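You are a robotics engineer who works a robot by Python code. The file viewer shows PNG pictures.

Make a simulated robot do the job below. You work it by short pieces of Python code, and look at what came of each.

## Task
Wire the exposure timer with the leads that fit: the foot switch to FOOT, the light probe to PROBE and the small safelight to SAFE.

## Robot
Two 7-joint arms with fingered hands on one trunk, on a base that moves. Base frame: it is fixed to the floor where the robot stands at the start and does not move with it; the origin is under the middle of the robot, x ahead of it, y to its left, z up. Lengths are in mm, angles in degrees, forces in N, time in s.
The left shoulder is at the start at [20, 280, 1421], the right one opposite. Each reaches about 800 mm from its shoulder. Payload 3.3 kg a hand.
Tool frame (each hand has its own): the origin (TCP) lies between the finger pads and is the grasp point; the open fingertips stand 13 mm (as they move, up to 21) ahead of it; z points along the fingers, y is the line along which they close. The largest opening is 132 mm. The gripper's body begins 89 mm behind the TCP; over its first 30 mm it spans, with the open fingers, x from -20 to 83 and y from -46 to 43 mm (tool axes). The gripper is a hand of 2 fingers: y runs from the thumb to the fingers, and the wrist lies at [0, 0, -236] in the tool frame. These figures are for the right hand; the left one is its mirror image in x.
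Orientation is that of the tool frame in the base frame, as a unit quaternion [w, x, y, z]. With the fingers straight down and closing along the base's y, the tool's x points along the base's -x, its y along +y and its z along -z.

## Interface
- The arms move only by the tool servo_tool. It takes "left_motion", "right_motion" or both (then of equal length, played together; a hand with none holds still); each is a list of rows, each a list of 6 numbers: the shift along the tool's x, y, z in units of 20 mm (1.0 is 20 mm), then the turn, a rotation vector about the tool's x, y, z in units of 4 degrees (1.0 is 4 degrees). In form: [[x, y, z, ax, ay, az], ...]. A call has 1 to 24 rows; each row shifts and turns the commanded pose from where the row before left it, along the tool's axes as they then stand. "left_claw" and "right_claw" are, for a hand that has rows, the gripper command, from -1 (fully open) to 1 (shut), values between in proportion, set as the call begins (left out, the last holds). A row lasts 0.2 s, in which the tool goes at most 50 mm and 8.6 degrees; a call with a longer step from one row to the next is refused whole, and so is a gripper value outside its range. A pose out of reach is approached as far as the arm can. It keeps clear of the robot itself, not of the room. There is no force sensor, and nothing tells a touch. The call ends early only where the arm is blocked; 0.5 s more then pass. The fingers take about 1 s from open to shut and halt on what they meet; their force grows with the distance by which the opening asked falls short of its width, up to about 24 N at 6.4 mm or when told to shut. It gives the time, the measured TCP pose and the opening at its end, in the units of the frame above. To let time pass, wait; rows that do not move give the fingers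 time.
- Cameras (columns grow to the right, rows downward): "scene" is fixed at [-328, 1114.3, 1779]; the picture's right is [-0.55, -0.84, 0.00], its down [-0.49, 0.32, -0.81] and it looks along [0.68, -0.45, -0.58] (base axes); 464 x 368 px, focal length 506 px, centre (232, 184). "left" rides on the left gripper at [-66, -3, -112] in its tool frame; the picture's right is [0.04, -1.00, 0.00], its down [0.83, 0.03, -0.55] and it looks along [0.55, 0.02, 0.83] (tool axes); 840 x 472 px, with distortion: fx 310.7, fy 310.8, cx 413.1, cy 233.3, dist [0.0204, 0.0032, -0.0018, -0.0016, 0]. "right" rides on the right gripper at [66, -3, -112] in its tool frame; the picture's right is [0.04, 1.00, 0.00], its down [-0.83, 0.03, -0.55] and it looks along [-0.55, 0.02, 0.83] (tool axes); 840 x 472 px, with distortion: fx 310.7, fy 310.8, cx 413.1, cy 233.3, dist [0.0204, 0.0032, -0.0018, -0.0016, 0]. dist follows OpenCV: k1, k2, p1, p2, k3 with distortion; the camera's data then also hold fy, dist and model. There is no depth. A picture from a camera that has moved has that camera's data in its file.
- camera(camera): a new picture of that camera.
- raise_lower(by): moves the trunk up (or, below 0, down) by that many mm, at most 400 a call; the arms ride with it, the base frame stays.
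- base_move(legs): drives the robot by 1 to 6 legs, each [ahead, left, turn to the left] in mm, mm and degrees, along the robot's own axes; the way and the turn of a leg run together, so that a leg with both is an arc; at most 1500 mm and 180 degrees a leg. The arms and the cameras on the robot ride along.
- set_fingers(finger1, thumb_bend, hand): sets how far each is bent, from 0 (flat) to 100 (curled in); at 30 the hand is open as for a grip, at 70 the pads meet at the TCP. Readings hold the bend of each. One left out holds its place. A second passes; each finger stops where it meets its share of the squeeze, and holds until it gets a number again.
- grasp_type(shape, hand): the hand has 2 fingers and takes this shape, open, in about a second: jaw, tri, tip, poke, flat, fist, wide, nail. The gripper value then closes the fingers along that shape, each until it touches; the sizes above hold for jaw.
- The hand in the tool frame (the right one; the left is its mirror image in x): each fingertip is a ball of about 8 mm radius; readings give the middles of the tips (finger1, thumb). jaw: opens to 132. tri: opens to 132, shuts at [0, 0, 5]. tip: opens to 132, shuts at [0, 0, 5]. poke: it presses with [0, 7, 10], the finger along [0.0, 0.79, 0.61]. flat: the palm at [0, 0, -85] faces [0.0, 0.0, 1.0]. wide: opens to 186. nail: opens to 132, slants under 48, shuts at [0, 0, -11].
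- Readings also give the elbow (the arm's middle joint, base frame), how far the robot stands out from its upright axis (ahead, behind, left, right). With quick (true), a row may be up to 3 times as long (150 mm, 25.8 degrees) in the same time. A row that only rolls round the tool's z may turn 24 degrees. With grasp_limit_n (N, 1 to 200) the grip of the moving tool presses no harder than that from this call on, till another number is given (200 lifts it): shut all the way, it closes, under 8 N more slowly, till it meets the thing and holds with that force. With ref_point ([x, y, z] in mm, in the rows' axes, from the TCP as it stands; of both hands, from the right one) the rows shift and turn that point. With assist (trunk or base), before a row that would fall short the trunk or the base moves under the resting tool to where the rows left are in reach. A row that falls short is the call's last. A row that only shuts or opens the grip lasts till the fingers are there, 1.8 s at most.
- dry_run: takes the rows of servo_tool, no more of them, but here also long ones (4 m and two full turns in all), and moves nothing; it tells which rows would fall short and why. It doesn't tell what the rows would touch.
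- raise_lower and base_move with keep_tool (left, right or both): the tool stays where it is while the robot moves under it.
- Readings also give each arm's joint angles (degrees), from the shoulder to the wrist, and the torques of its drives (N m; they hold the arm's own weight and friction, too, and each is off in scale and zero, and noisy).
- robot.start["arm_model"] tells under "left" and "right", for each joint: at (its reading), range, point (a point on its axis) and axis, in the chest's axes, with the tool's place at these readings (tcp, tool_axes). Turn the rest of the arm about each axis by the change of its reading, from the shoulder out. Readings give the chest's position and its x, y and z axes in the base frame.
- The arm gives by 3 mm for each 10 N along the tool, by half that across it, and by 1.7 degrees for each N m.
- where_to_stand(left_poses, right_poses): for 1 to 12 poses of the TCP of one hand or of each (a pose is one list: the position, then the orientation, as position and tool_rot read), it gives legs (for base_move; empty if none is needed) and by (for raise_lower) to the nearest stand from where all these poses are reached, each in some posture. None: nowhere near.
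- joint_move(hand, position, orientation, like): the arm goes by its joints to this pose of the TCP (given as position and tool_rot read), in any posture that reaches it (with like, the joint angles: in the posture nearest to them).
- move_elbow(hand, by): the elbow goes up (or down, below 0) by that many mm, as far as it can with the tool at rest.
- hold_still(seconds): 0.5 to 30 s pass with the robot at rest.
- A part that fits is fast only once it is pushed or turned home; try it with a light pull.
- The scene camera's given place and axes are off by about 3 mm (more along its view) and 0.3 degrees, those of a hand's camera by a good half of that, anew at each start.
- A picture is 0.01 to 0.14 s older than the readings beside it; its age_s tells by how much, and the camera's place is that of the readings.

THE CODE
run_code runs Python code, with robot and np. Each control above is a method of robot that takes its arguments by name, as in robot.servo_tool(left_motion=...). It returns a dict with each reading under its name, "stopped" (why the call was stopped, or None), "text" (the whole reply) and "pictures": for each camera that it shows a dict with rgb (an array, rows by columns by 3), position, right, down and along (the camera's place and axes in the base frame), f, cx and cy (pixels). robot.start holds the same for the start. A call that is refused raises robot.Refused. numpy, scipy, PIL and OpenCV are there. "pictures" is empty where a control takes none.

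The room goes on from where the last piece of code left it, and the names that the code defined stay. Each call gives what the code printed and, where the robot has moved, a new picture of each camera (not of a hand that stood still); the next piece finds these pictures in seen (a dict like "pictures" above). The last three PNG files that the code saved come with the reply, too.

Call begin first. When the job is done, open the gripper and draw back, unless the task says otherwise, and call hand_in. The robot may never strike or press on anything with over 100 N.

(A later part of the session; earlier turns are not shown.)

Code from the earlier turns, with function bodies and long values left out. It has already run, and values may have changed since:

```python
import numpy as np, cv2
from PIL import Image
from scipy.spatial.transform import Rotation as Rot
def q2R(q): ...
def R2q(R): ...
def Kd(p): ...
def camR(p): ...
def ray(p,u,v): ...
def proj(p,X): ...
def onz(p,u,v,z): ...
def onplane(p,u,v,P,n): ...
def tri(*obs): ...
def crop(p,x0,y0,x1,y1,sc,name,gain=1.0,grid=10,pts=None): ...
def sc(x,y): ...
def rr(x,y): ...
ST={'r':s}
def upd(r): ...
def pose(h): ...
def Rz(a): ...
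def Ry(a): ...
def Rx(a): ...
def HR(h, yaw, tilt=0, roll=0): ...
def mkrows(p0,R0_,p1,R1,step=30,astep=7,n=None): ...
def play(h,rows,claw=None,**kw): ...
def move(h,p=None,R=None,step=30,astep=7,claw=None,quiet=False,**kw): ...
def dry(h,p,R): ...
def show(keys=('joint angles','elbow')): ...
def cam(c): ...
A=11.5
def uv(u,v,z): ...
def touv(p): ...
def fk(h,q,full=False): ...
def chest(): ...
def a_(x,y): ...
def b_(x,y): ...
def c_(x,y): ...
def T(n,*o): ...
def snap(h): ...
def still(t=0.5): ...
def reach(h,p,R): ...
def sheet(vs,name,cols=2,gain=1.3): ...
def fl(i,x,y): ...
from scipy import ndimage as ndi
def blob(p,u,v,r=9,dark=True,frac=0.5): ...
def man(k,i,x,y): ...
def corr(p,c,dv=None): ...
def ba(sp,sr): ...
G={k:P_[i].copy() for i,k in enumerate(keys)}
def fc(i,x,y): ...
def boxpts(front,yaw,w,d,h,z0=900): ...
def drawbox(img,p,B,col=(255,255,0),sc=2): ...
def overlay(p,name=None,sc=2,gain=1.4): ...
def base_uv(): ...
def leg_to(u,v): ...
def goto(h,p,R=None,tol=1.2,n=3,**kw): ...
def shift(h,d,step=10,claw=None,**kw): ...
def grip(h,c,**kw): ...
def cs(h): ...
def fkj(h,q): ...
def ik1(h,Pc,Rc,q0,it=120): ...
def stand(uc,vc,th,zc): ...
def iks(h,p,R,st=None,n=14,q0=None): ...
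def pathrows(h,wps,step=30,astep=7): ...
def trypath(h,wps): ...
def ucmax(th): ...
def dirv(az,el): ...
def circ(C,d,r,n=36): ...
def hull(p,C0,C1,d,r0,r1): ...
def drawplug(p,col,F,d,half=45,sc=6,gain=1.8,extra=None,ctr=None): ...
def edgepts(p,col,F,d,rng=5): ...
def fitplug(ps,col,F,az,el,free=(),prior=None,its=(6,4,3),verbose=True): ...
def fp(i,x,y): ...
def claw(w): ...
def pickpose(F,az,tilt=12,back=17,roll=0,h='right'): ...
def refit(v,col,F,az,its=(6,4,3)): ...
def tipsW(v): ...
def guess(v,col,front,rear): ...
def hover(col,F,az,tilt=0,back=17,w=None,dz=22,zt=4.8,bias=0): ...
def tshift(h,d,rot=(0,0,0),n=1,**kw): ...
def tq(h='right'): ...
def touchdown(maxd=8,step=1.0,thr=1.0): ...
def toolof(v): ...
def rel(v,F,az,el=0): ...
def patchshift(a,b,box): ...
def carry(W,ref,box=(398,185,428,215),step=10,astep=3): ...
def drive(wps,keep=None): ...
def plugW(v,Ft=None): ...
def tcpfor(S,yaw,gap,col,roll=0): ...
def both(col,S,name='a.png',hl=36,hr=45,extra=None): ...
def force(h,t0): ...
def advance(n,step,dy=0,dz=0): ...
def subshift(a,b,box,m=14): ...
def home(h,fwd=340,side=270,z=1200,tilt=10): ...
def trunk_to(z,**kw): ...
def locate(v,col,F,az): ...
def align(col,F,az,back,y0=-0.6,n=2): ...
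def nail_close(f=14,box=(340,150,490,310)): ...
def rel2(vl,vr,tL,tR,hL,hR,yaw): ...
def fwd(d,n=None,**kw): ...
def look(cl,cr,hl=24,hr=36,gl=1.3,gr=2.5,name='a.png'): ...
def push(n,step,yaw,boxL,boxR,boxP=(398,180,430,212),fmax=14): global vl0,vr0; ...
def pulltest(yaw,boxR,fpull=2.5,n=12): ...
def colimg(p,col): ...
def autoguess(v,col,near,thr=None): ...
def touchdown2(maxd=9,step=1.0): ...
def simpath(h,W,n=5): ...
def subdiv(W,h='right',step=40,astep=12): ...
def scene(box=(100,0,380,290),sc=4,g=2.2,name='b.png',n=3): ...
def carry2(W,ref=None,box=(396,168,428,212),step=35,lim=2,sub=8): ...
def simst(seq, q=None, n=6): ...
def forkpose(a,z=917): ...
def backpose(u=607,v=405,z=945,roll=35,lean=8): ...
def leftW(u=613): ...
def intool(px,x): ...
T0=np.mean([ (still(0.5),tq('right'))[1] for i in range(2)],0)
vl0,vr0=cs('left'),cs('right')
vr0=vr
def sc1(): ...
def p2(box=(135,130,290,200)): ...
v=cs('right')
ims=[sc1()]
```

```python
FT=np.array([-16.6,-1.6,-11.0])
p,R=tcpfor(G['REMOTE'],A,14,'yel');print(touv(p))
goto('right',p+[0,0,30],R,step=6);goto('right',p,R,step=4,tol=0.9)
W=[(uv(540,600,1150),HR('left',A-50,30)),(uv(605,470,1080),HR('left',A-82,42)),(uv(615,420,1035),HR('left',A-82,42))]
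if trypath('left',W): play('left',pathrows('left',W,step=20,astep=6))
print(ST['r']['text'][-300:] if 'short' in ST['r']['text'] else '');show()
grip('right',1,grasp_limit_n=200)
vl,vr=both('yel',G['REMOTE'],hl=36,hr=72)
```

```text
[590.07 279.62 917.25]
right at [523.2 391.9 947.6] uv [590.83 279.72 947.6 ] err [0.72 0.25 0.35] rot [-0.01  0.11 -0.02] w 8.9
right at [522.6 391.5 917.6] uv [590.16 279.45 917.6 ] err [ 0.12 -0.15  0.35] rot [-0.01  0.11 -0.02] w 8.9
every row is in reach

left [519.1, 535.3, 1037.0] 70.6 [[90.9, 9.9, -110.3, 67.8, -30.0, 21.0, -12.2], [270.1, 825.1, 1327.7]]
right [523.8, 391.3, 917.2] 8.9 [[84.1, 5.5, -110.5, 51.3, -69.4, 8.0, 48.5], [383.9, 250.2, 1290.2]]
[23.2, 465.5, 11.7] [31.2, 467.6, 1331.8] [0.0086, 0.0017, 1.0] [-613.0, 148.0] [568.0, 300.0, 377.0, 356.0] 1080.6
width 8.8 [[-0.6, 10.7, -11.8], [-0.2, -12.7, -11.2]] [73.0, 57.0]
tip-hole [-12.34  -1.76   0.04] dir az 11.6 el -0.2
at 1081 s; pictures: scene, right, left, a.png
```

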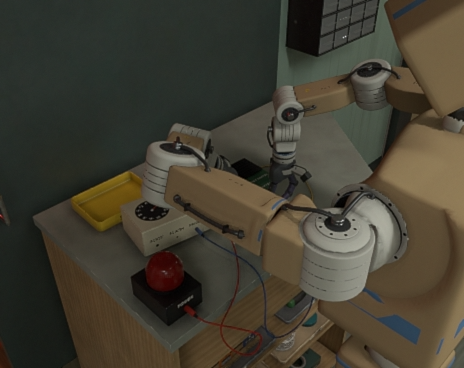

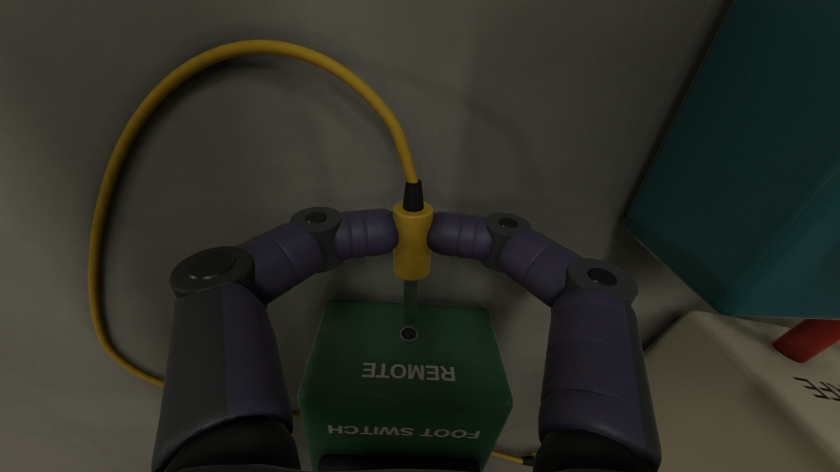

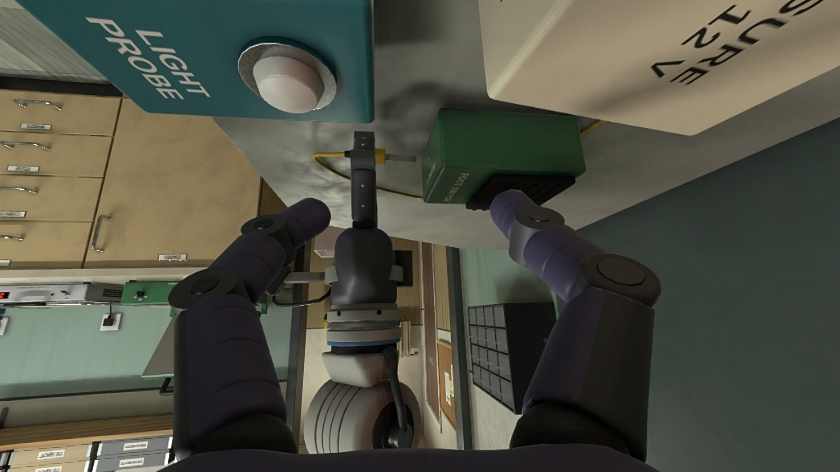

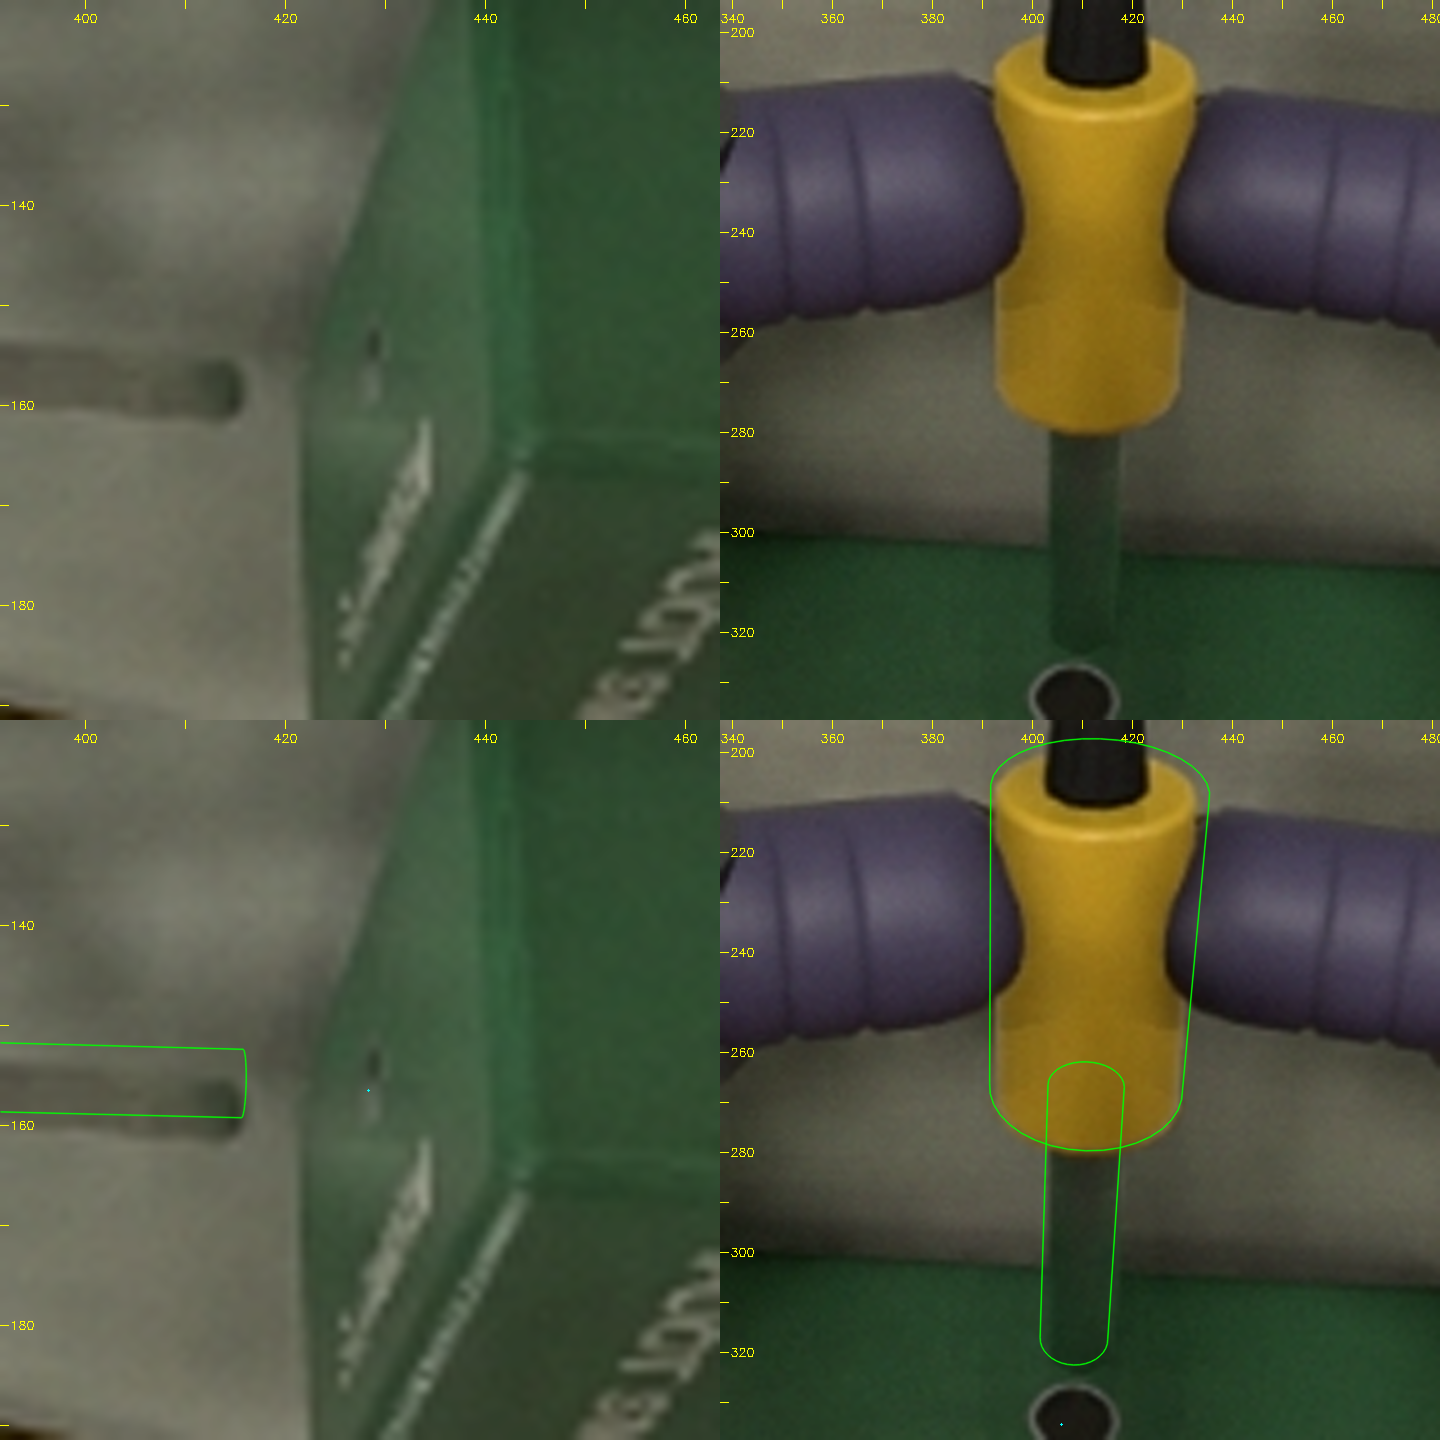

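```python
vl=cs('left');vr=cs('right')
vl['rgb']=np.mean([cs('left')['rgb'].astype(float) for i in range(4)],0).astype(np.uint8)
vr['rgb']=np.mean([cs('right')['rgb'].astype(float) for i in range(4)],0).astype(np.uint8)
crop(vl,340,140,440,175,14,'a.png',1.8,5)
crop(vr,290,260,530,440,5,'b.png',3)
```

```text
at 1081 s; pictures: a.png, b.png
```

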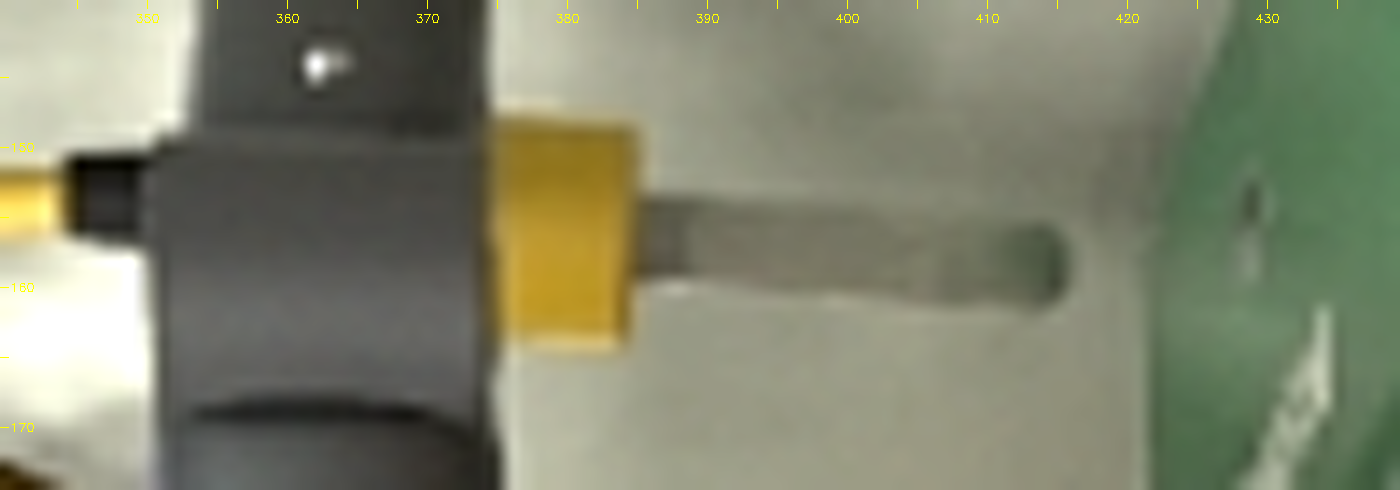

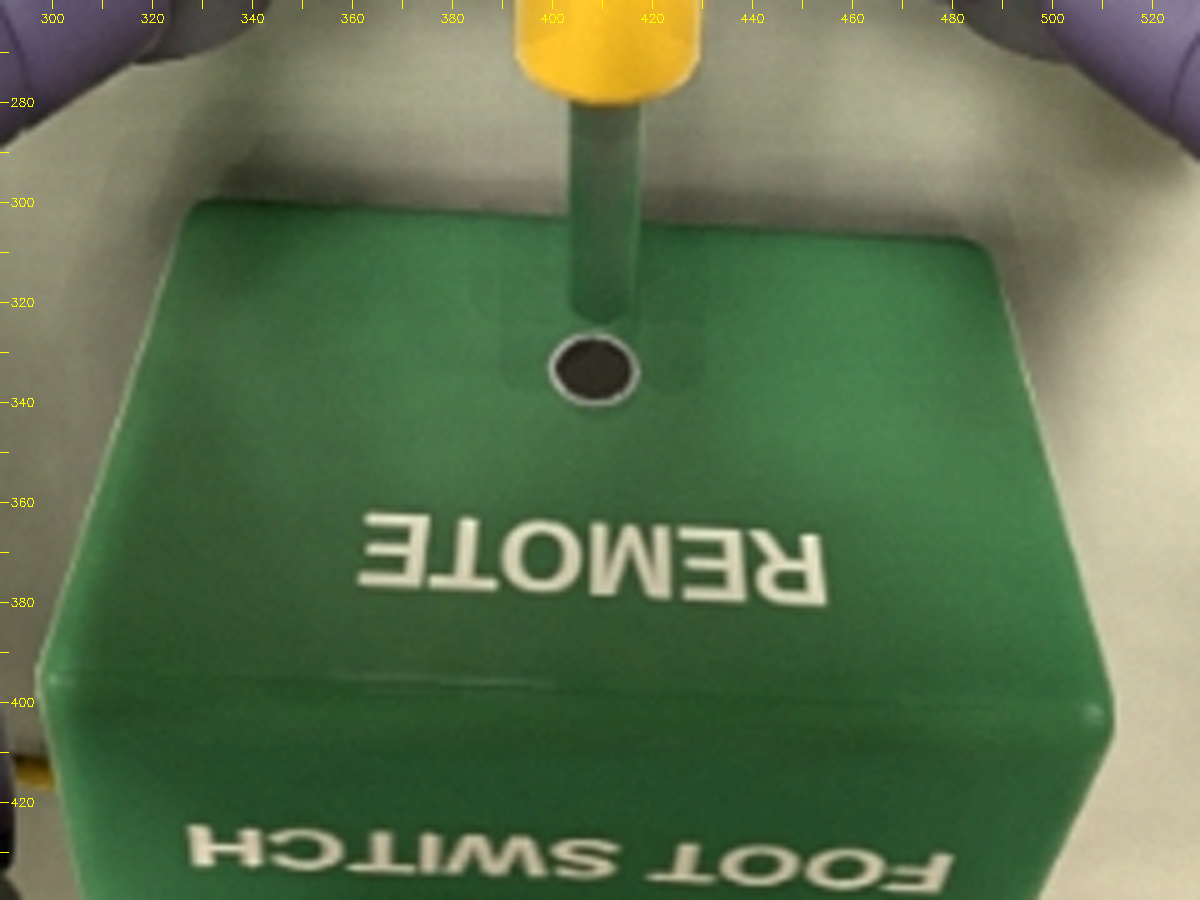

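```python
def axisdir(vl,a,b,vr,c,d):
    n1=np.cross(ray(vl,*a)[1],ray(vl,*b)[1]);n2=np.cross(ray(vr,*c)[1],ray(vr,*d)[1]);x=np.cross(n1,n2);x/=np.linalg.norm(x)
    if x@(-toolof(vr)[1][:,0])<0: x=-x
    print('az %.1f el %.1f'%(np.degrees(np.arctan2(x[1],x[0])),np.degrees(np.arcsin(x[2]))));return x
x=axisdir(vl,(347,153.6),(412,158.5),vr,(412.9,210),(409.7,319))
for a,b,z in [((335,299.2),(480,307.2),903.5),((297,395),(512,403),954),((363,362),(453,366.5),940)]:
    a,b=onz(vr,*a,z),onz(vr,*b,z);print(np.degrees(np.arctan2(*(b-a)[[1,0]]))-90)
d=rel2(vl,vr,(415.7,158.7),(409.7,319.5),(428.8,155.9),(408.4,333.5),A)
```

```text
az 12.4 el 3.4
9.377624371203979
9.71412489480629
8.992916356856412
tip [569.7  400.84 930.96] [0.63 0.63] hole [582.48 403.37 927.88] [0.29 0.29] hole-tip (fwd,left,up) [13.03 -0.07 -3.08]
at 1081 s; pictures: none, as the robot has not moved
```

```python
YR=9.4
def reaim(x,yaw,tip,d,gap):
    p,R=pose('right');t=dirv(yaw,0);ax=np.cross(x,t);dR=Rot.from_rotvec(ax/np.linalg.norm(ax)*np.arcsin(np.linalg.norm(ax))).as_matrix()
    pv,_=toolof(vr);arm=tip-pv
    dp=d-gap*t+arm-dR@arm
    rv=np.degrees(Rot.from_matrix(R.T@dR@R).as_rotvec())
    n=3;return play('right',mkrows(p,R,p+dp,dR@R,n=n))
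reaim(x,YR,np.array([569.7,400.84,930.96]),np.array([582.48,403.37,927.88])-np.array([569.7,400.84,930.96]),5);still(0.6)
def avg(h,n=4):
    v=cs(h);v['rgb']=np.mean([v['rgb'].astype(float)]+[cs(h)['rgb'].astype(float) for i in range(n-1)],0).astype(np.uint8);return v
vl,vr=avg('left'),avg('right')
Image.fromarray(np.hstack([crop(vl,345,130,440,180,12,None,1.8,5),crop(vr,385,275,435,335,10,None,3.5,5)])).save('a.png')
```

```text
at 1084 s; pictures: scene, right, a.png
```

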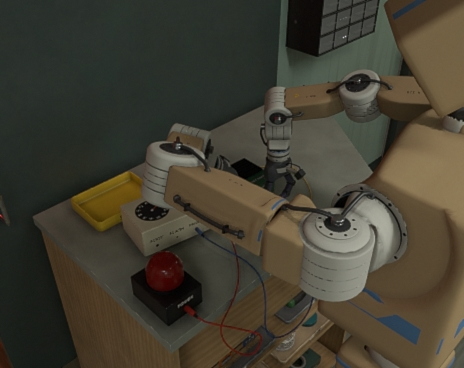

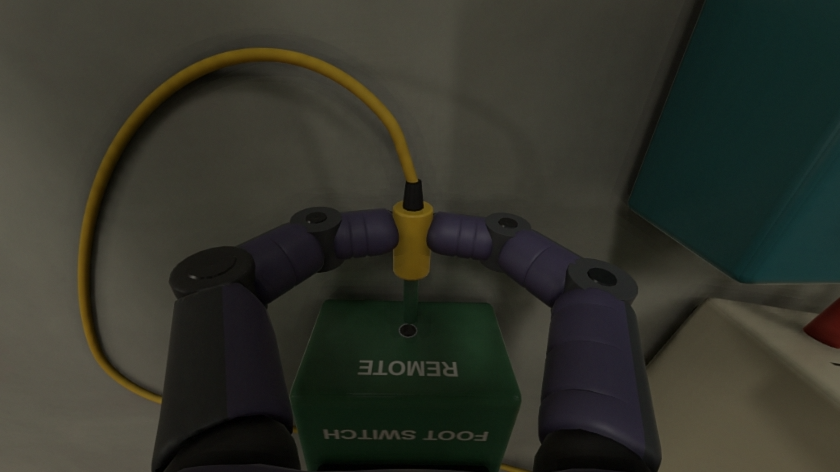

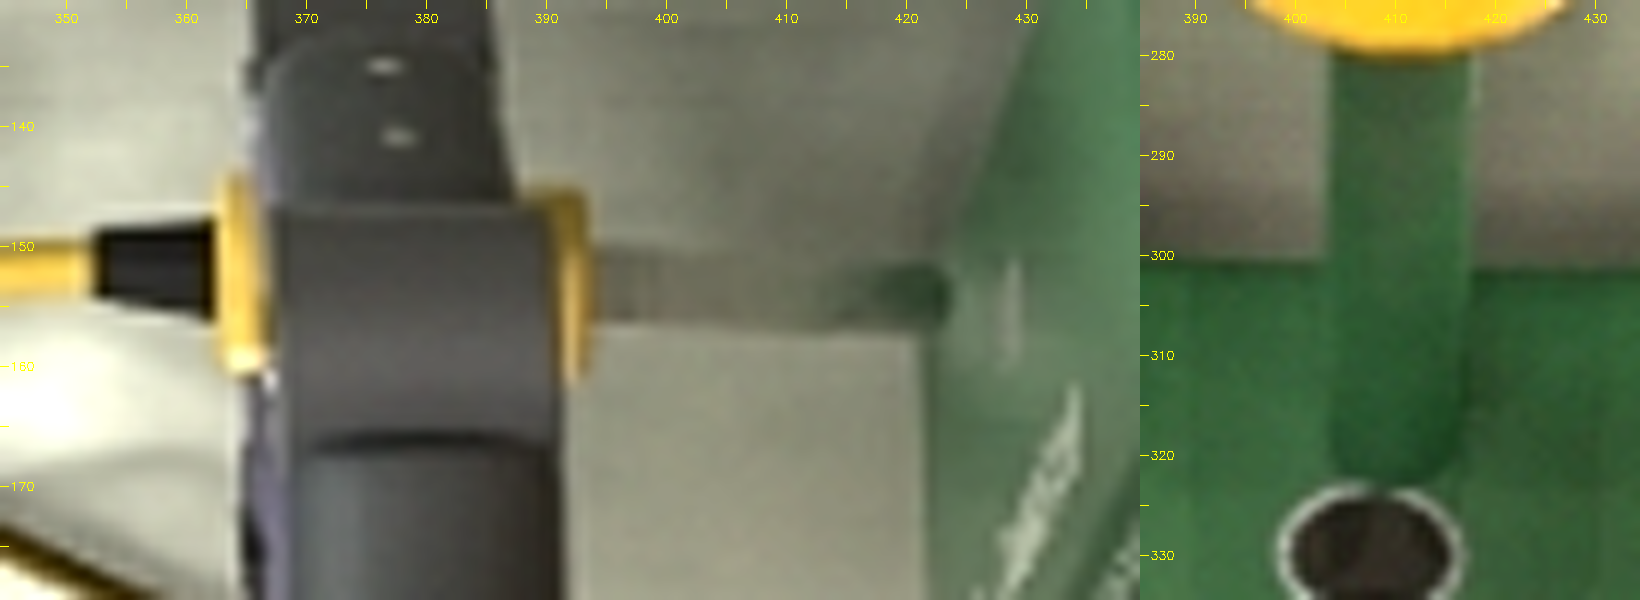

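```python
x=axisdir(vl,(357,151.8),(420,154.1),vr,(412.9,210),(409.7,319))
d=rel2(vl,vr,(423.7,154.2),(409.7,319.5),(428.8,155.6),(407.6,330),YR)
def fw(d,yaw,n=1):
    R=pose('right')[1];return tshift('right',R.T@Rz(yaw)@np.array(d,float),n=n)
def pushw(n,step,yaw,boxL,boxR,boxP=(394,178,432,222),fmax=14,slide=4):
    for i in range(n):
        fw([step,0,0],yaw);f=Rz(-yaw)@force('right',T0);a=cs('left');b=cs('right')
        s1=subshift(vl0,a,boxL);s2=subshift(vr0,b,boxR,m=28);s3=subshift(vr0,b,boxP)
        print('F',f.round(1),'box(L)',s1,'label(R)',s2,'plug',s3)
        if abs(f[0])>fmax or np.abs(s3[:2]).max()>3.5 or np.abs(s1[:2]).max()>slide: break
fw([2,d[1],d[2]],YR);still(0.5)
T0=np.mean([ (still(0.5),tq('right'))[1] for i in range(2)],0)
vl0,vr0=cs('left'),cs('right')
pushw(5,2,YR,(440,100,590,180),(355,352,462,382),fmax=6)
vl,vr=look((420,156),(410,310),hl=24,hr=36,gl=1.8,gr=3)
```

```text
az 9.7 el -0.6
tip [578.17 402.94 927.22] [0.66 0.66] hole [583.49 403.06 928.28] [0.95 0.95] hole-tip (fwd,left,up) [ 5.26 -0.75  1.07]
F [-0.1  0.   0.2] box(L) [-0.09  0.02  1.  ] label(R) [ 0.94 -2.17  0.99] plug [ 0.02 -0.05  1.  ]
F [-0.4  0.2  1. ] box(L) [-0.28  0.11  1.  ] label(R) [-0.19 -5.4   0.96] plug [ 0.03 -0.11  1.  ]
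F [-0.6 -0.  -0.7] box(L) [-0.01 -0.07  1.  ] label(R) [ -0.55 -10.23   0.94] plug [0.13 0.06 1.  ]
F [-0.6  0.1 -0.9] box(L) [-0.18 -0.    1.  ] label(R) [  0.13 -12.56   0.92] plug [ 0.13 -0.05  1.  ]
F [-0.9  0.2 -1.3] box(L) [-0.25  0.06  1.  ] label(R) [  0.71 -16.74   0.91] plug [0.1  0.12 0.99]
at 1088 s; pictures: scene, right, a.png
```

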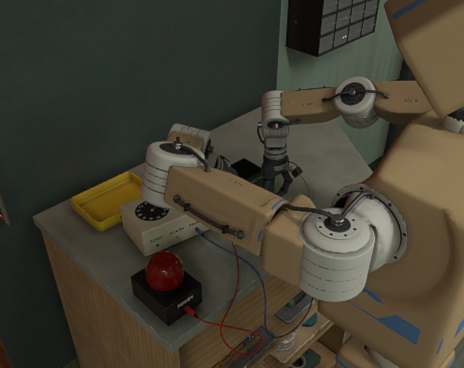

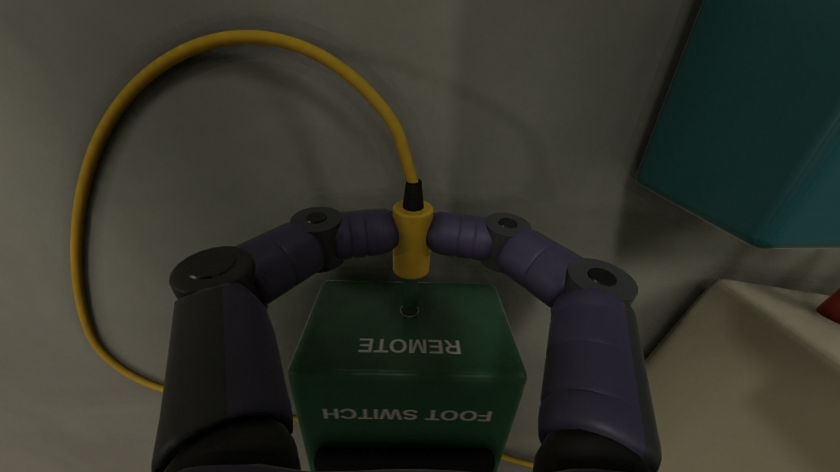

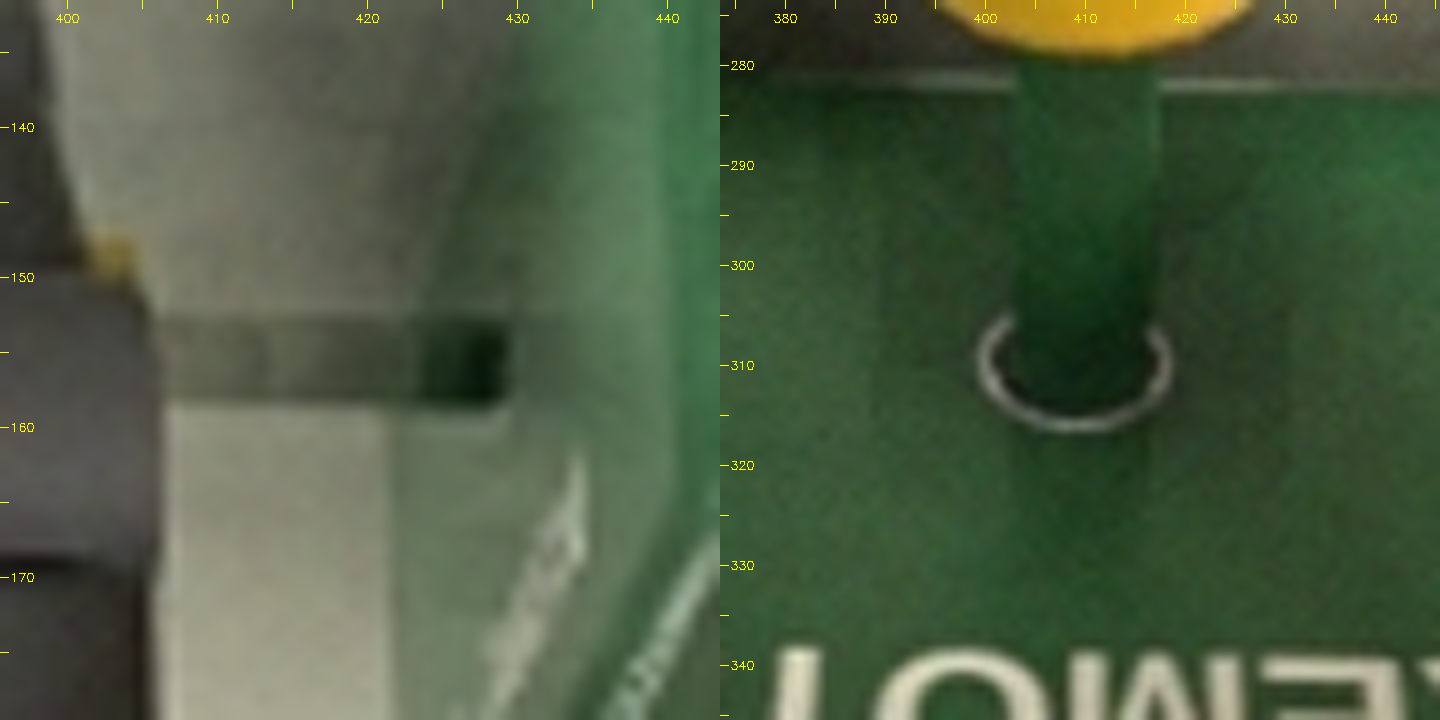

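```python
vr0=vr
pushw(5,2.4,YR,(460,100,590,180),(355,333,465,360),fmax=9)
vr0=cs('right');c=int(345-22)
pushw(4,2,YR,(460,100,590,180),(350,c-16,470,c+14),fmax=10)
vl,vr=look((420,156),(410,295),hl=24,hr=36,gl=1.8,gr=3)
```

```text
F [-0.9  0.4 -1.4] box(L) [-0.28  0.01  1.  ] label(R) [-0.48 -3.25  0.96] plug [ 0.11 -0.03  1.  ]
F [-3.   0.4 -1.8] box(L) [ 0.03 -0.12  1.  ] label(R) [ 0.64 -8.28  0.96] plug [ 0.02 -0.33  1.  ]
F [-4.   0.4 -1.9] box(L) [-0.04 -0.11  1.  ] label(R) [  1.13 -10.18   0.96] plug [-0.08 -0.74  1.  ]
F [-3.7  0.  -2.4] box(L) [ 0.13 -0.16  1.  ] label(R) [ -0.28 -13.54   0.89] plug [ 0.32 -0.73  0.99]
F [-2.6  0.8 -2.7] box(L) [ 0.02 -0.04  1.  ] label(R) [  1.99 -20.26   0.87] plug [ 0.13 -0.58  0.99]
F [-1.6  0.9 -4. ] box(L) [-0.44  0.26  1.  ] label(R) [ 0.11 -1.24  0.98] plug [ 0.01 -0.02  1.  ]
F [-2.2  1.  -3.6] box(L) [-0.76 -0.72  1.  ] label(R) [ 0.61 -2.03  0.97] plug [-0.11 -0.32  0.99]
F [-5.1  0.9 -2.8] box(L) [-0.11  0.14  1.  ] label(R) [ 0.75 -2.38  0.96] plug [-0.01 -1.    1.  ]
F [-6.3 -0.2 -1.9] box(L) [ 0.54 -0.34  0.99] label(R) [-0.75 -3.95  0.97] plug [ 0.08 -1.23  1.  ]
at 1093 s; pictures: scene, right, a.png
```

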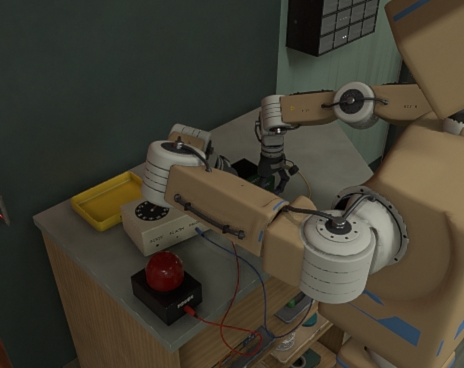

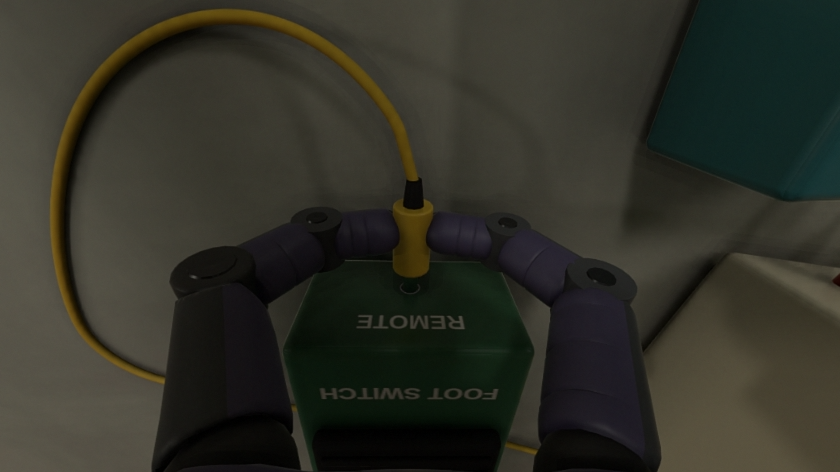

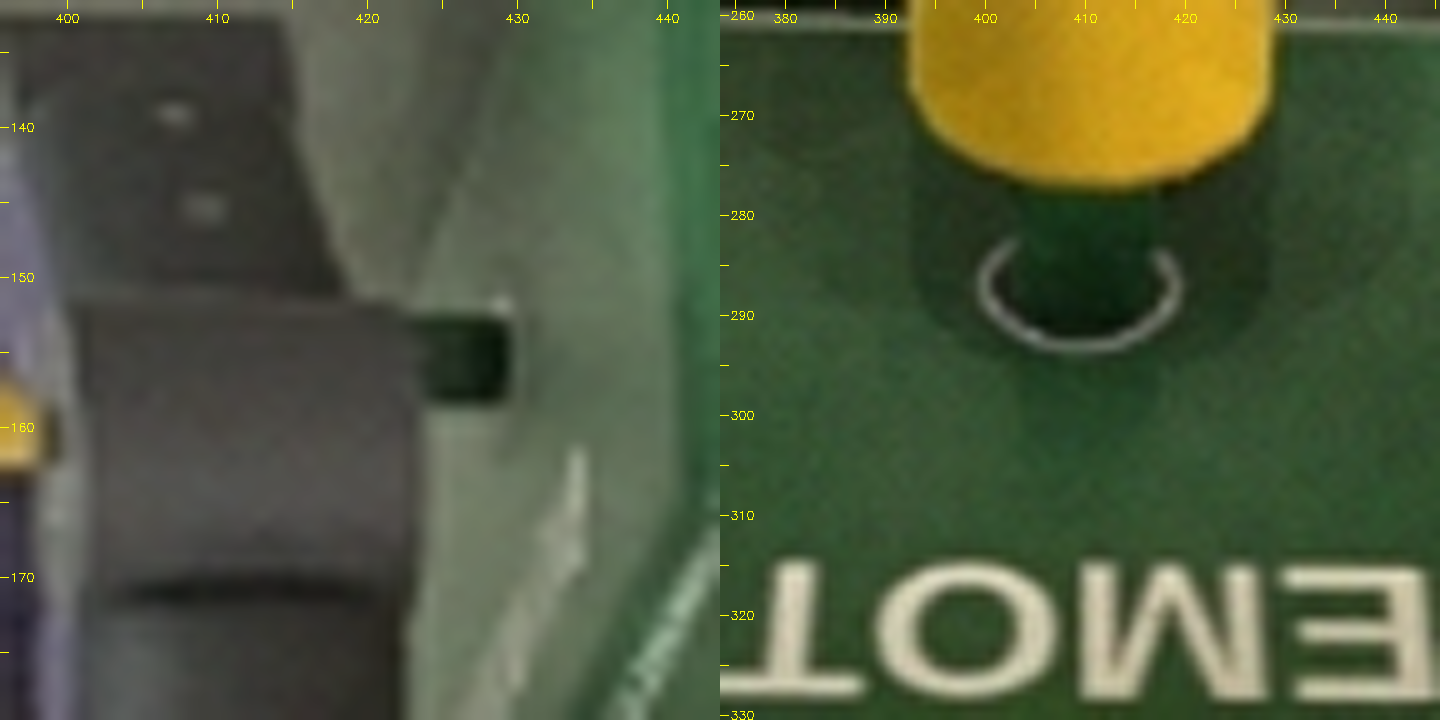

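```python
print(pose('right')[0],ST['r']['right_joint angles'])
fw([0,0,-1.2],YR);print(Rz(-YR)@force('right',T0))
vr0=cs('right')
pushw(8,2,YR,(460,100,590,180),(350,309,470,335),fmax=13)
print(pose('right')[0],ST['r']['right_joint angles'])
vl,vr=look((420,156),(410,285),hl=24,hr=36,gl=1.8,gr=3)
```

```text
[553.4 399.  918.5] [82.6, -11.5, -145.5, 21.0, -56.8, 47.4, 53.0]
[-5.66  0.08 -2.01]
F [-6.2  0.2 -4.2] box(L) [-0.4   0.25  1.  ] label(R) [ 0.1  -1.69  0.98] plug [-0.15 -0.37  0.99]
F [-7.5  0.6 -3.3] box(L) [-0.21  0.05  1.  ] label(R) [ 0.78 -2.05  0.99] plug [-0.23 -0.65  0.99]
F [-8.   1.  -2.8] box(L) [-0.22  0.14  1.  ] label(R) [ 0.86 -2.07  0.99] plug [-0.22 -0.67  0.99]
F [-7.9  0.6 -2.7] box(L) [ 0.2  -0.12  1.  ] label(R) [ 0.78 -2.09  0.99] plug [-0.2  -0.65  0.99]
F [-7.9  0.7 -2.9] box(L) [ 0.32 -0.2   1.  ] label(R) [ 0.76 -2.12  0.99] plug [-0.2  -0.65  0.99]
F [-6.6  0.3 -3.8] box(L) [ 0.43 -0.19  1.  ] label(R) [ 0.62 -3.29  0.95] plug [-0.23 -0.62  0.99]
F [-5.9 -0.3 -4.2] box(L) [ 0.99 -0.33  1.  ] label(R) [ 0.51 -3.56  0.93] plug [-0.35 -0.62  0.99]
F [-9.7  0.5 -2.9] box(L) [ 0.2  -0.15  1.  ] label(R) [ 0.92 -4.86  0.97] plug [-0.34 -1.46  0.99]
[556.3 398.8 919.5] [84.0, -9.6, -144.3, 25.3, -54.1, 45.6, 55.5]
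at 1098 s; pictures: scene, a.png
```

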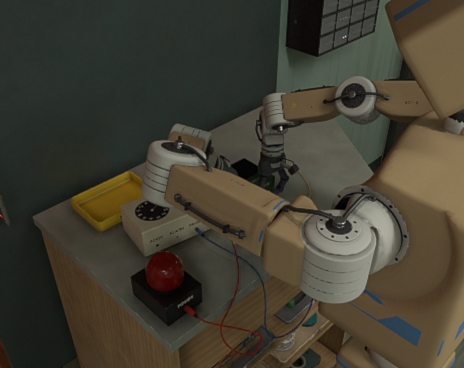

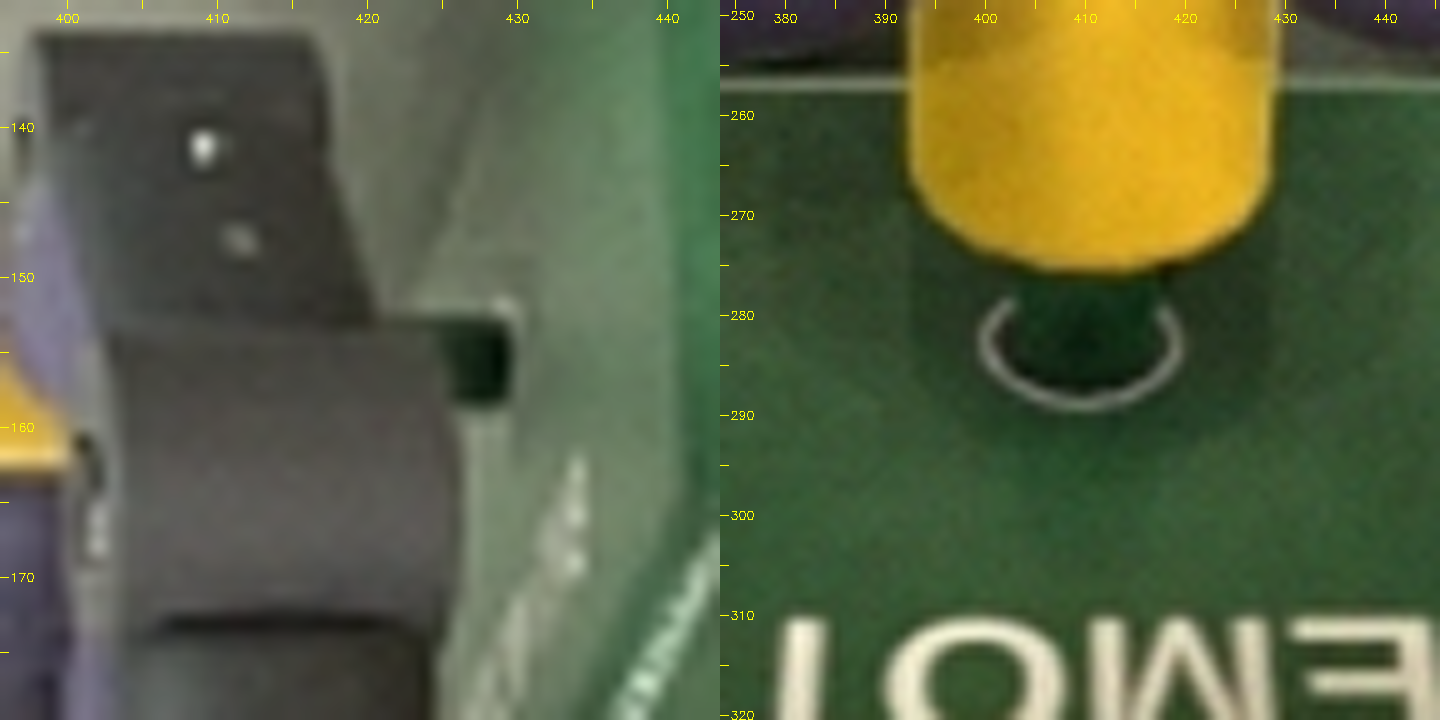

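```python
print(ST['r']['text'][-250:])
fw([-3.5,0,-0.5],YR);print(Rz(-YR)@force('right',T0))
grip('right',claw(27));v_op=cs('right');p_op=pose('right')
shift('right',[-6,-1,35],step=4);shift('left',[-15,0,15])
drive([(140,440,9)],keep='both');trunk_to(1305,keep_tool='both');show()
R=HR('right',YR,0);Fp=G['REMOTE']-9*dirv(YR,0);p=Fp-R@np.array([-16.5,-1.2,-11.2])
goto('right',p+[0,0,22],R,step=5)
v=cs('right');Image.fromarray(np.hstack([crop(v_op,330,150,490,330,4,None,2.3),crop(v,330,130,490,310,4,None,2.3)])).save('a.png')
```

```text
travel left (down, up): [-613.0, 148.0]
robot x, y, heading: [23.1, 465.5, 11.7]
stands out: [570.0, 300.0, 377.0, 340.0]
chest position: [29.5, 468.2, 1330.4]
chest axes: [[0.9798, 0.1999, -0.0077], [-0.1999, 0.9798, -0.0002], [0.0075, 0.0017, 1.0]]
[-4.84  0.97 -4.03]
width 27.4 [[0.1, 22.2, -10.7], [0.1, -23.3, -10.5]] [67.0, 51.0]
right shift asked [-6. -1. 35.] got [-6.2 -1.  34.9] at [549.8 398.2 954.7] w 27.4
left shift asked [-15.   0.  15.] got [-15.3   0.   15.7] at [ 504.   536.2 1052. ] w 70.6
base [139.74 438.54   8.9 ] tool [616.46 279.3  956.1 ] [93.1, 21.3, -114.2, 75.0, -67.8, 11.1, 67.0] 27.4 t 1105.8
left [503.6, 533.8, 1052.3] 70.6 [[95.9, 4.2, -107.5, 71.1, -33.6, 23.3, -10.4], [249.9, 828.0, 1328.8]]
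right [548.1, 396.4, 956.8] 27.4 [[96.1, 22.2, -112.6, 77.3, -70.7, 12.3, 67.9], [458.9, 218.0, 1322.3]]
[49.5, 457.6, 20.4] [58.2, 461.2, 1304.8] [0.0103, 0.003, 0.9999] [-587.0, 174.0] [525.0, 302.0, 343.0, 441.0] 1106.9
right at [558.6 399.1 938.4] uv [626.95 279.72 938.4 ] err [ 1.29 -0.18 -0.65] rot [ 0.12 -0.1   0.24] w 27.4
at 1111 s; pictures: scene, right, left, a.png
```

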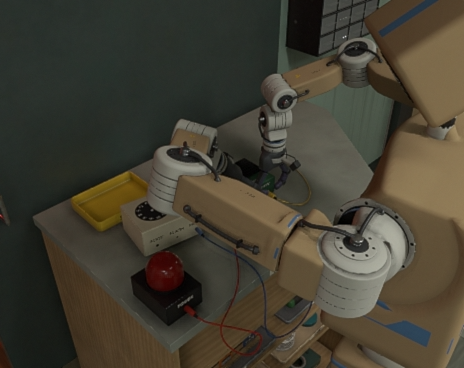

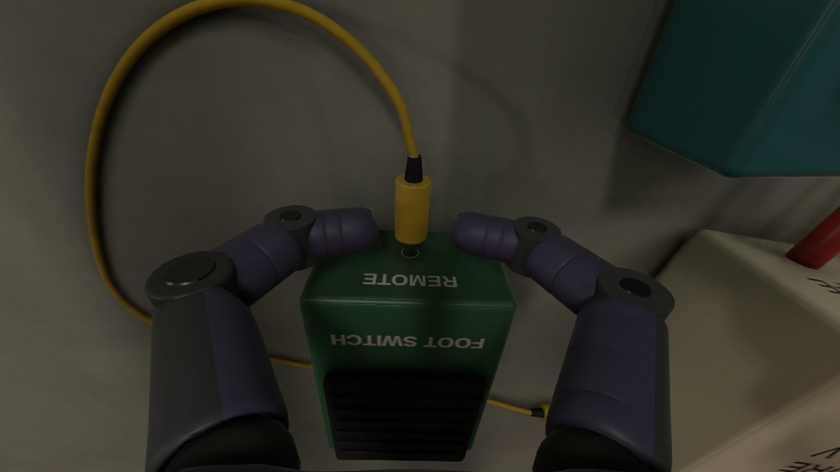

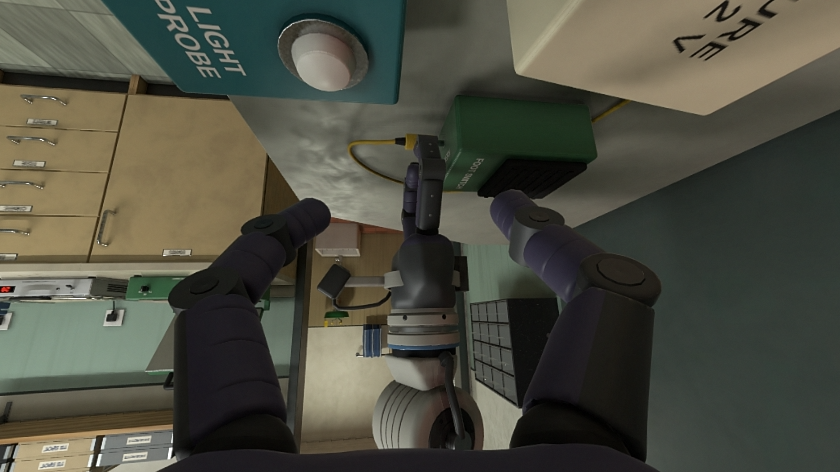

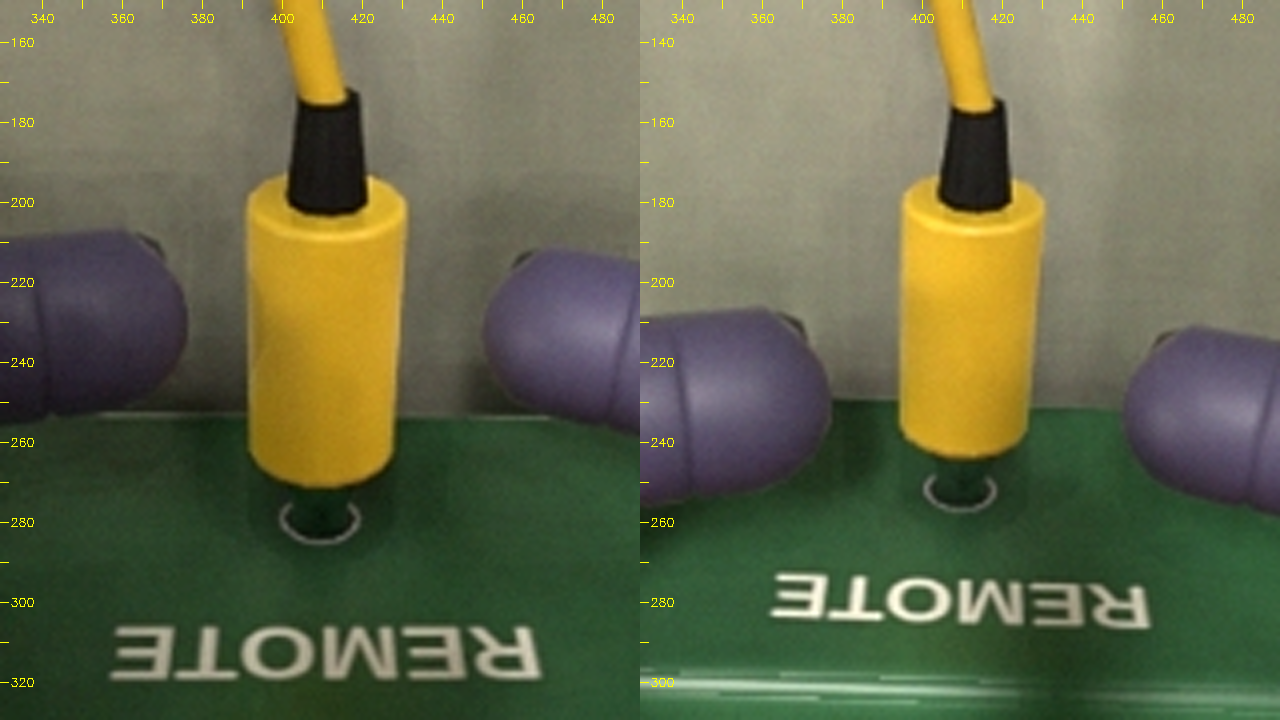

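```python
goto('right',p+[-1.5,0,0],R,step=4,tol=0.9)
v=cs('right');T0=np.mean([ (still(0.5),tq('right'))[1] for i in range(2)],0)
grip('right',1,grasp_limit_n=5);va=cs('right');print(Rz(-YR)@force('right',T0))
grip('right',1,grasp_limit_n=200);vb=cs('right');print(Rz(-YR)@force('right',T0))
Image.fromarray(np.hstack([crop(q,340,160,490,340,4,None,2.3) for q in (v,va,vb)])).save('a.png')
```

```text
right at [555.5 399.1 917.6] uv [623.92 280.34 917.6 ] err [-0.31 -0.18  0.55] rot [ 0.1   0.12 -0.22] w 27.4
width 10.8 [[0.0, 11.6, -11.5], [-0.1, -15.4, -11.7]] [73.0, 56.0]
[-0.22  0.7  -2.  ]
width 9.4 [[-0.2, 11.2, -10.7], [0.1, -14.3, -11.6]] [73.0, 57.0]
[-0.58  0.56 -1.61]
at 1115 s; pictures: scene, right, a.png
```

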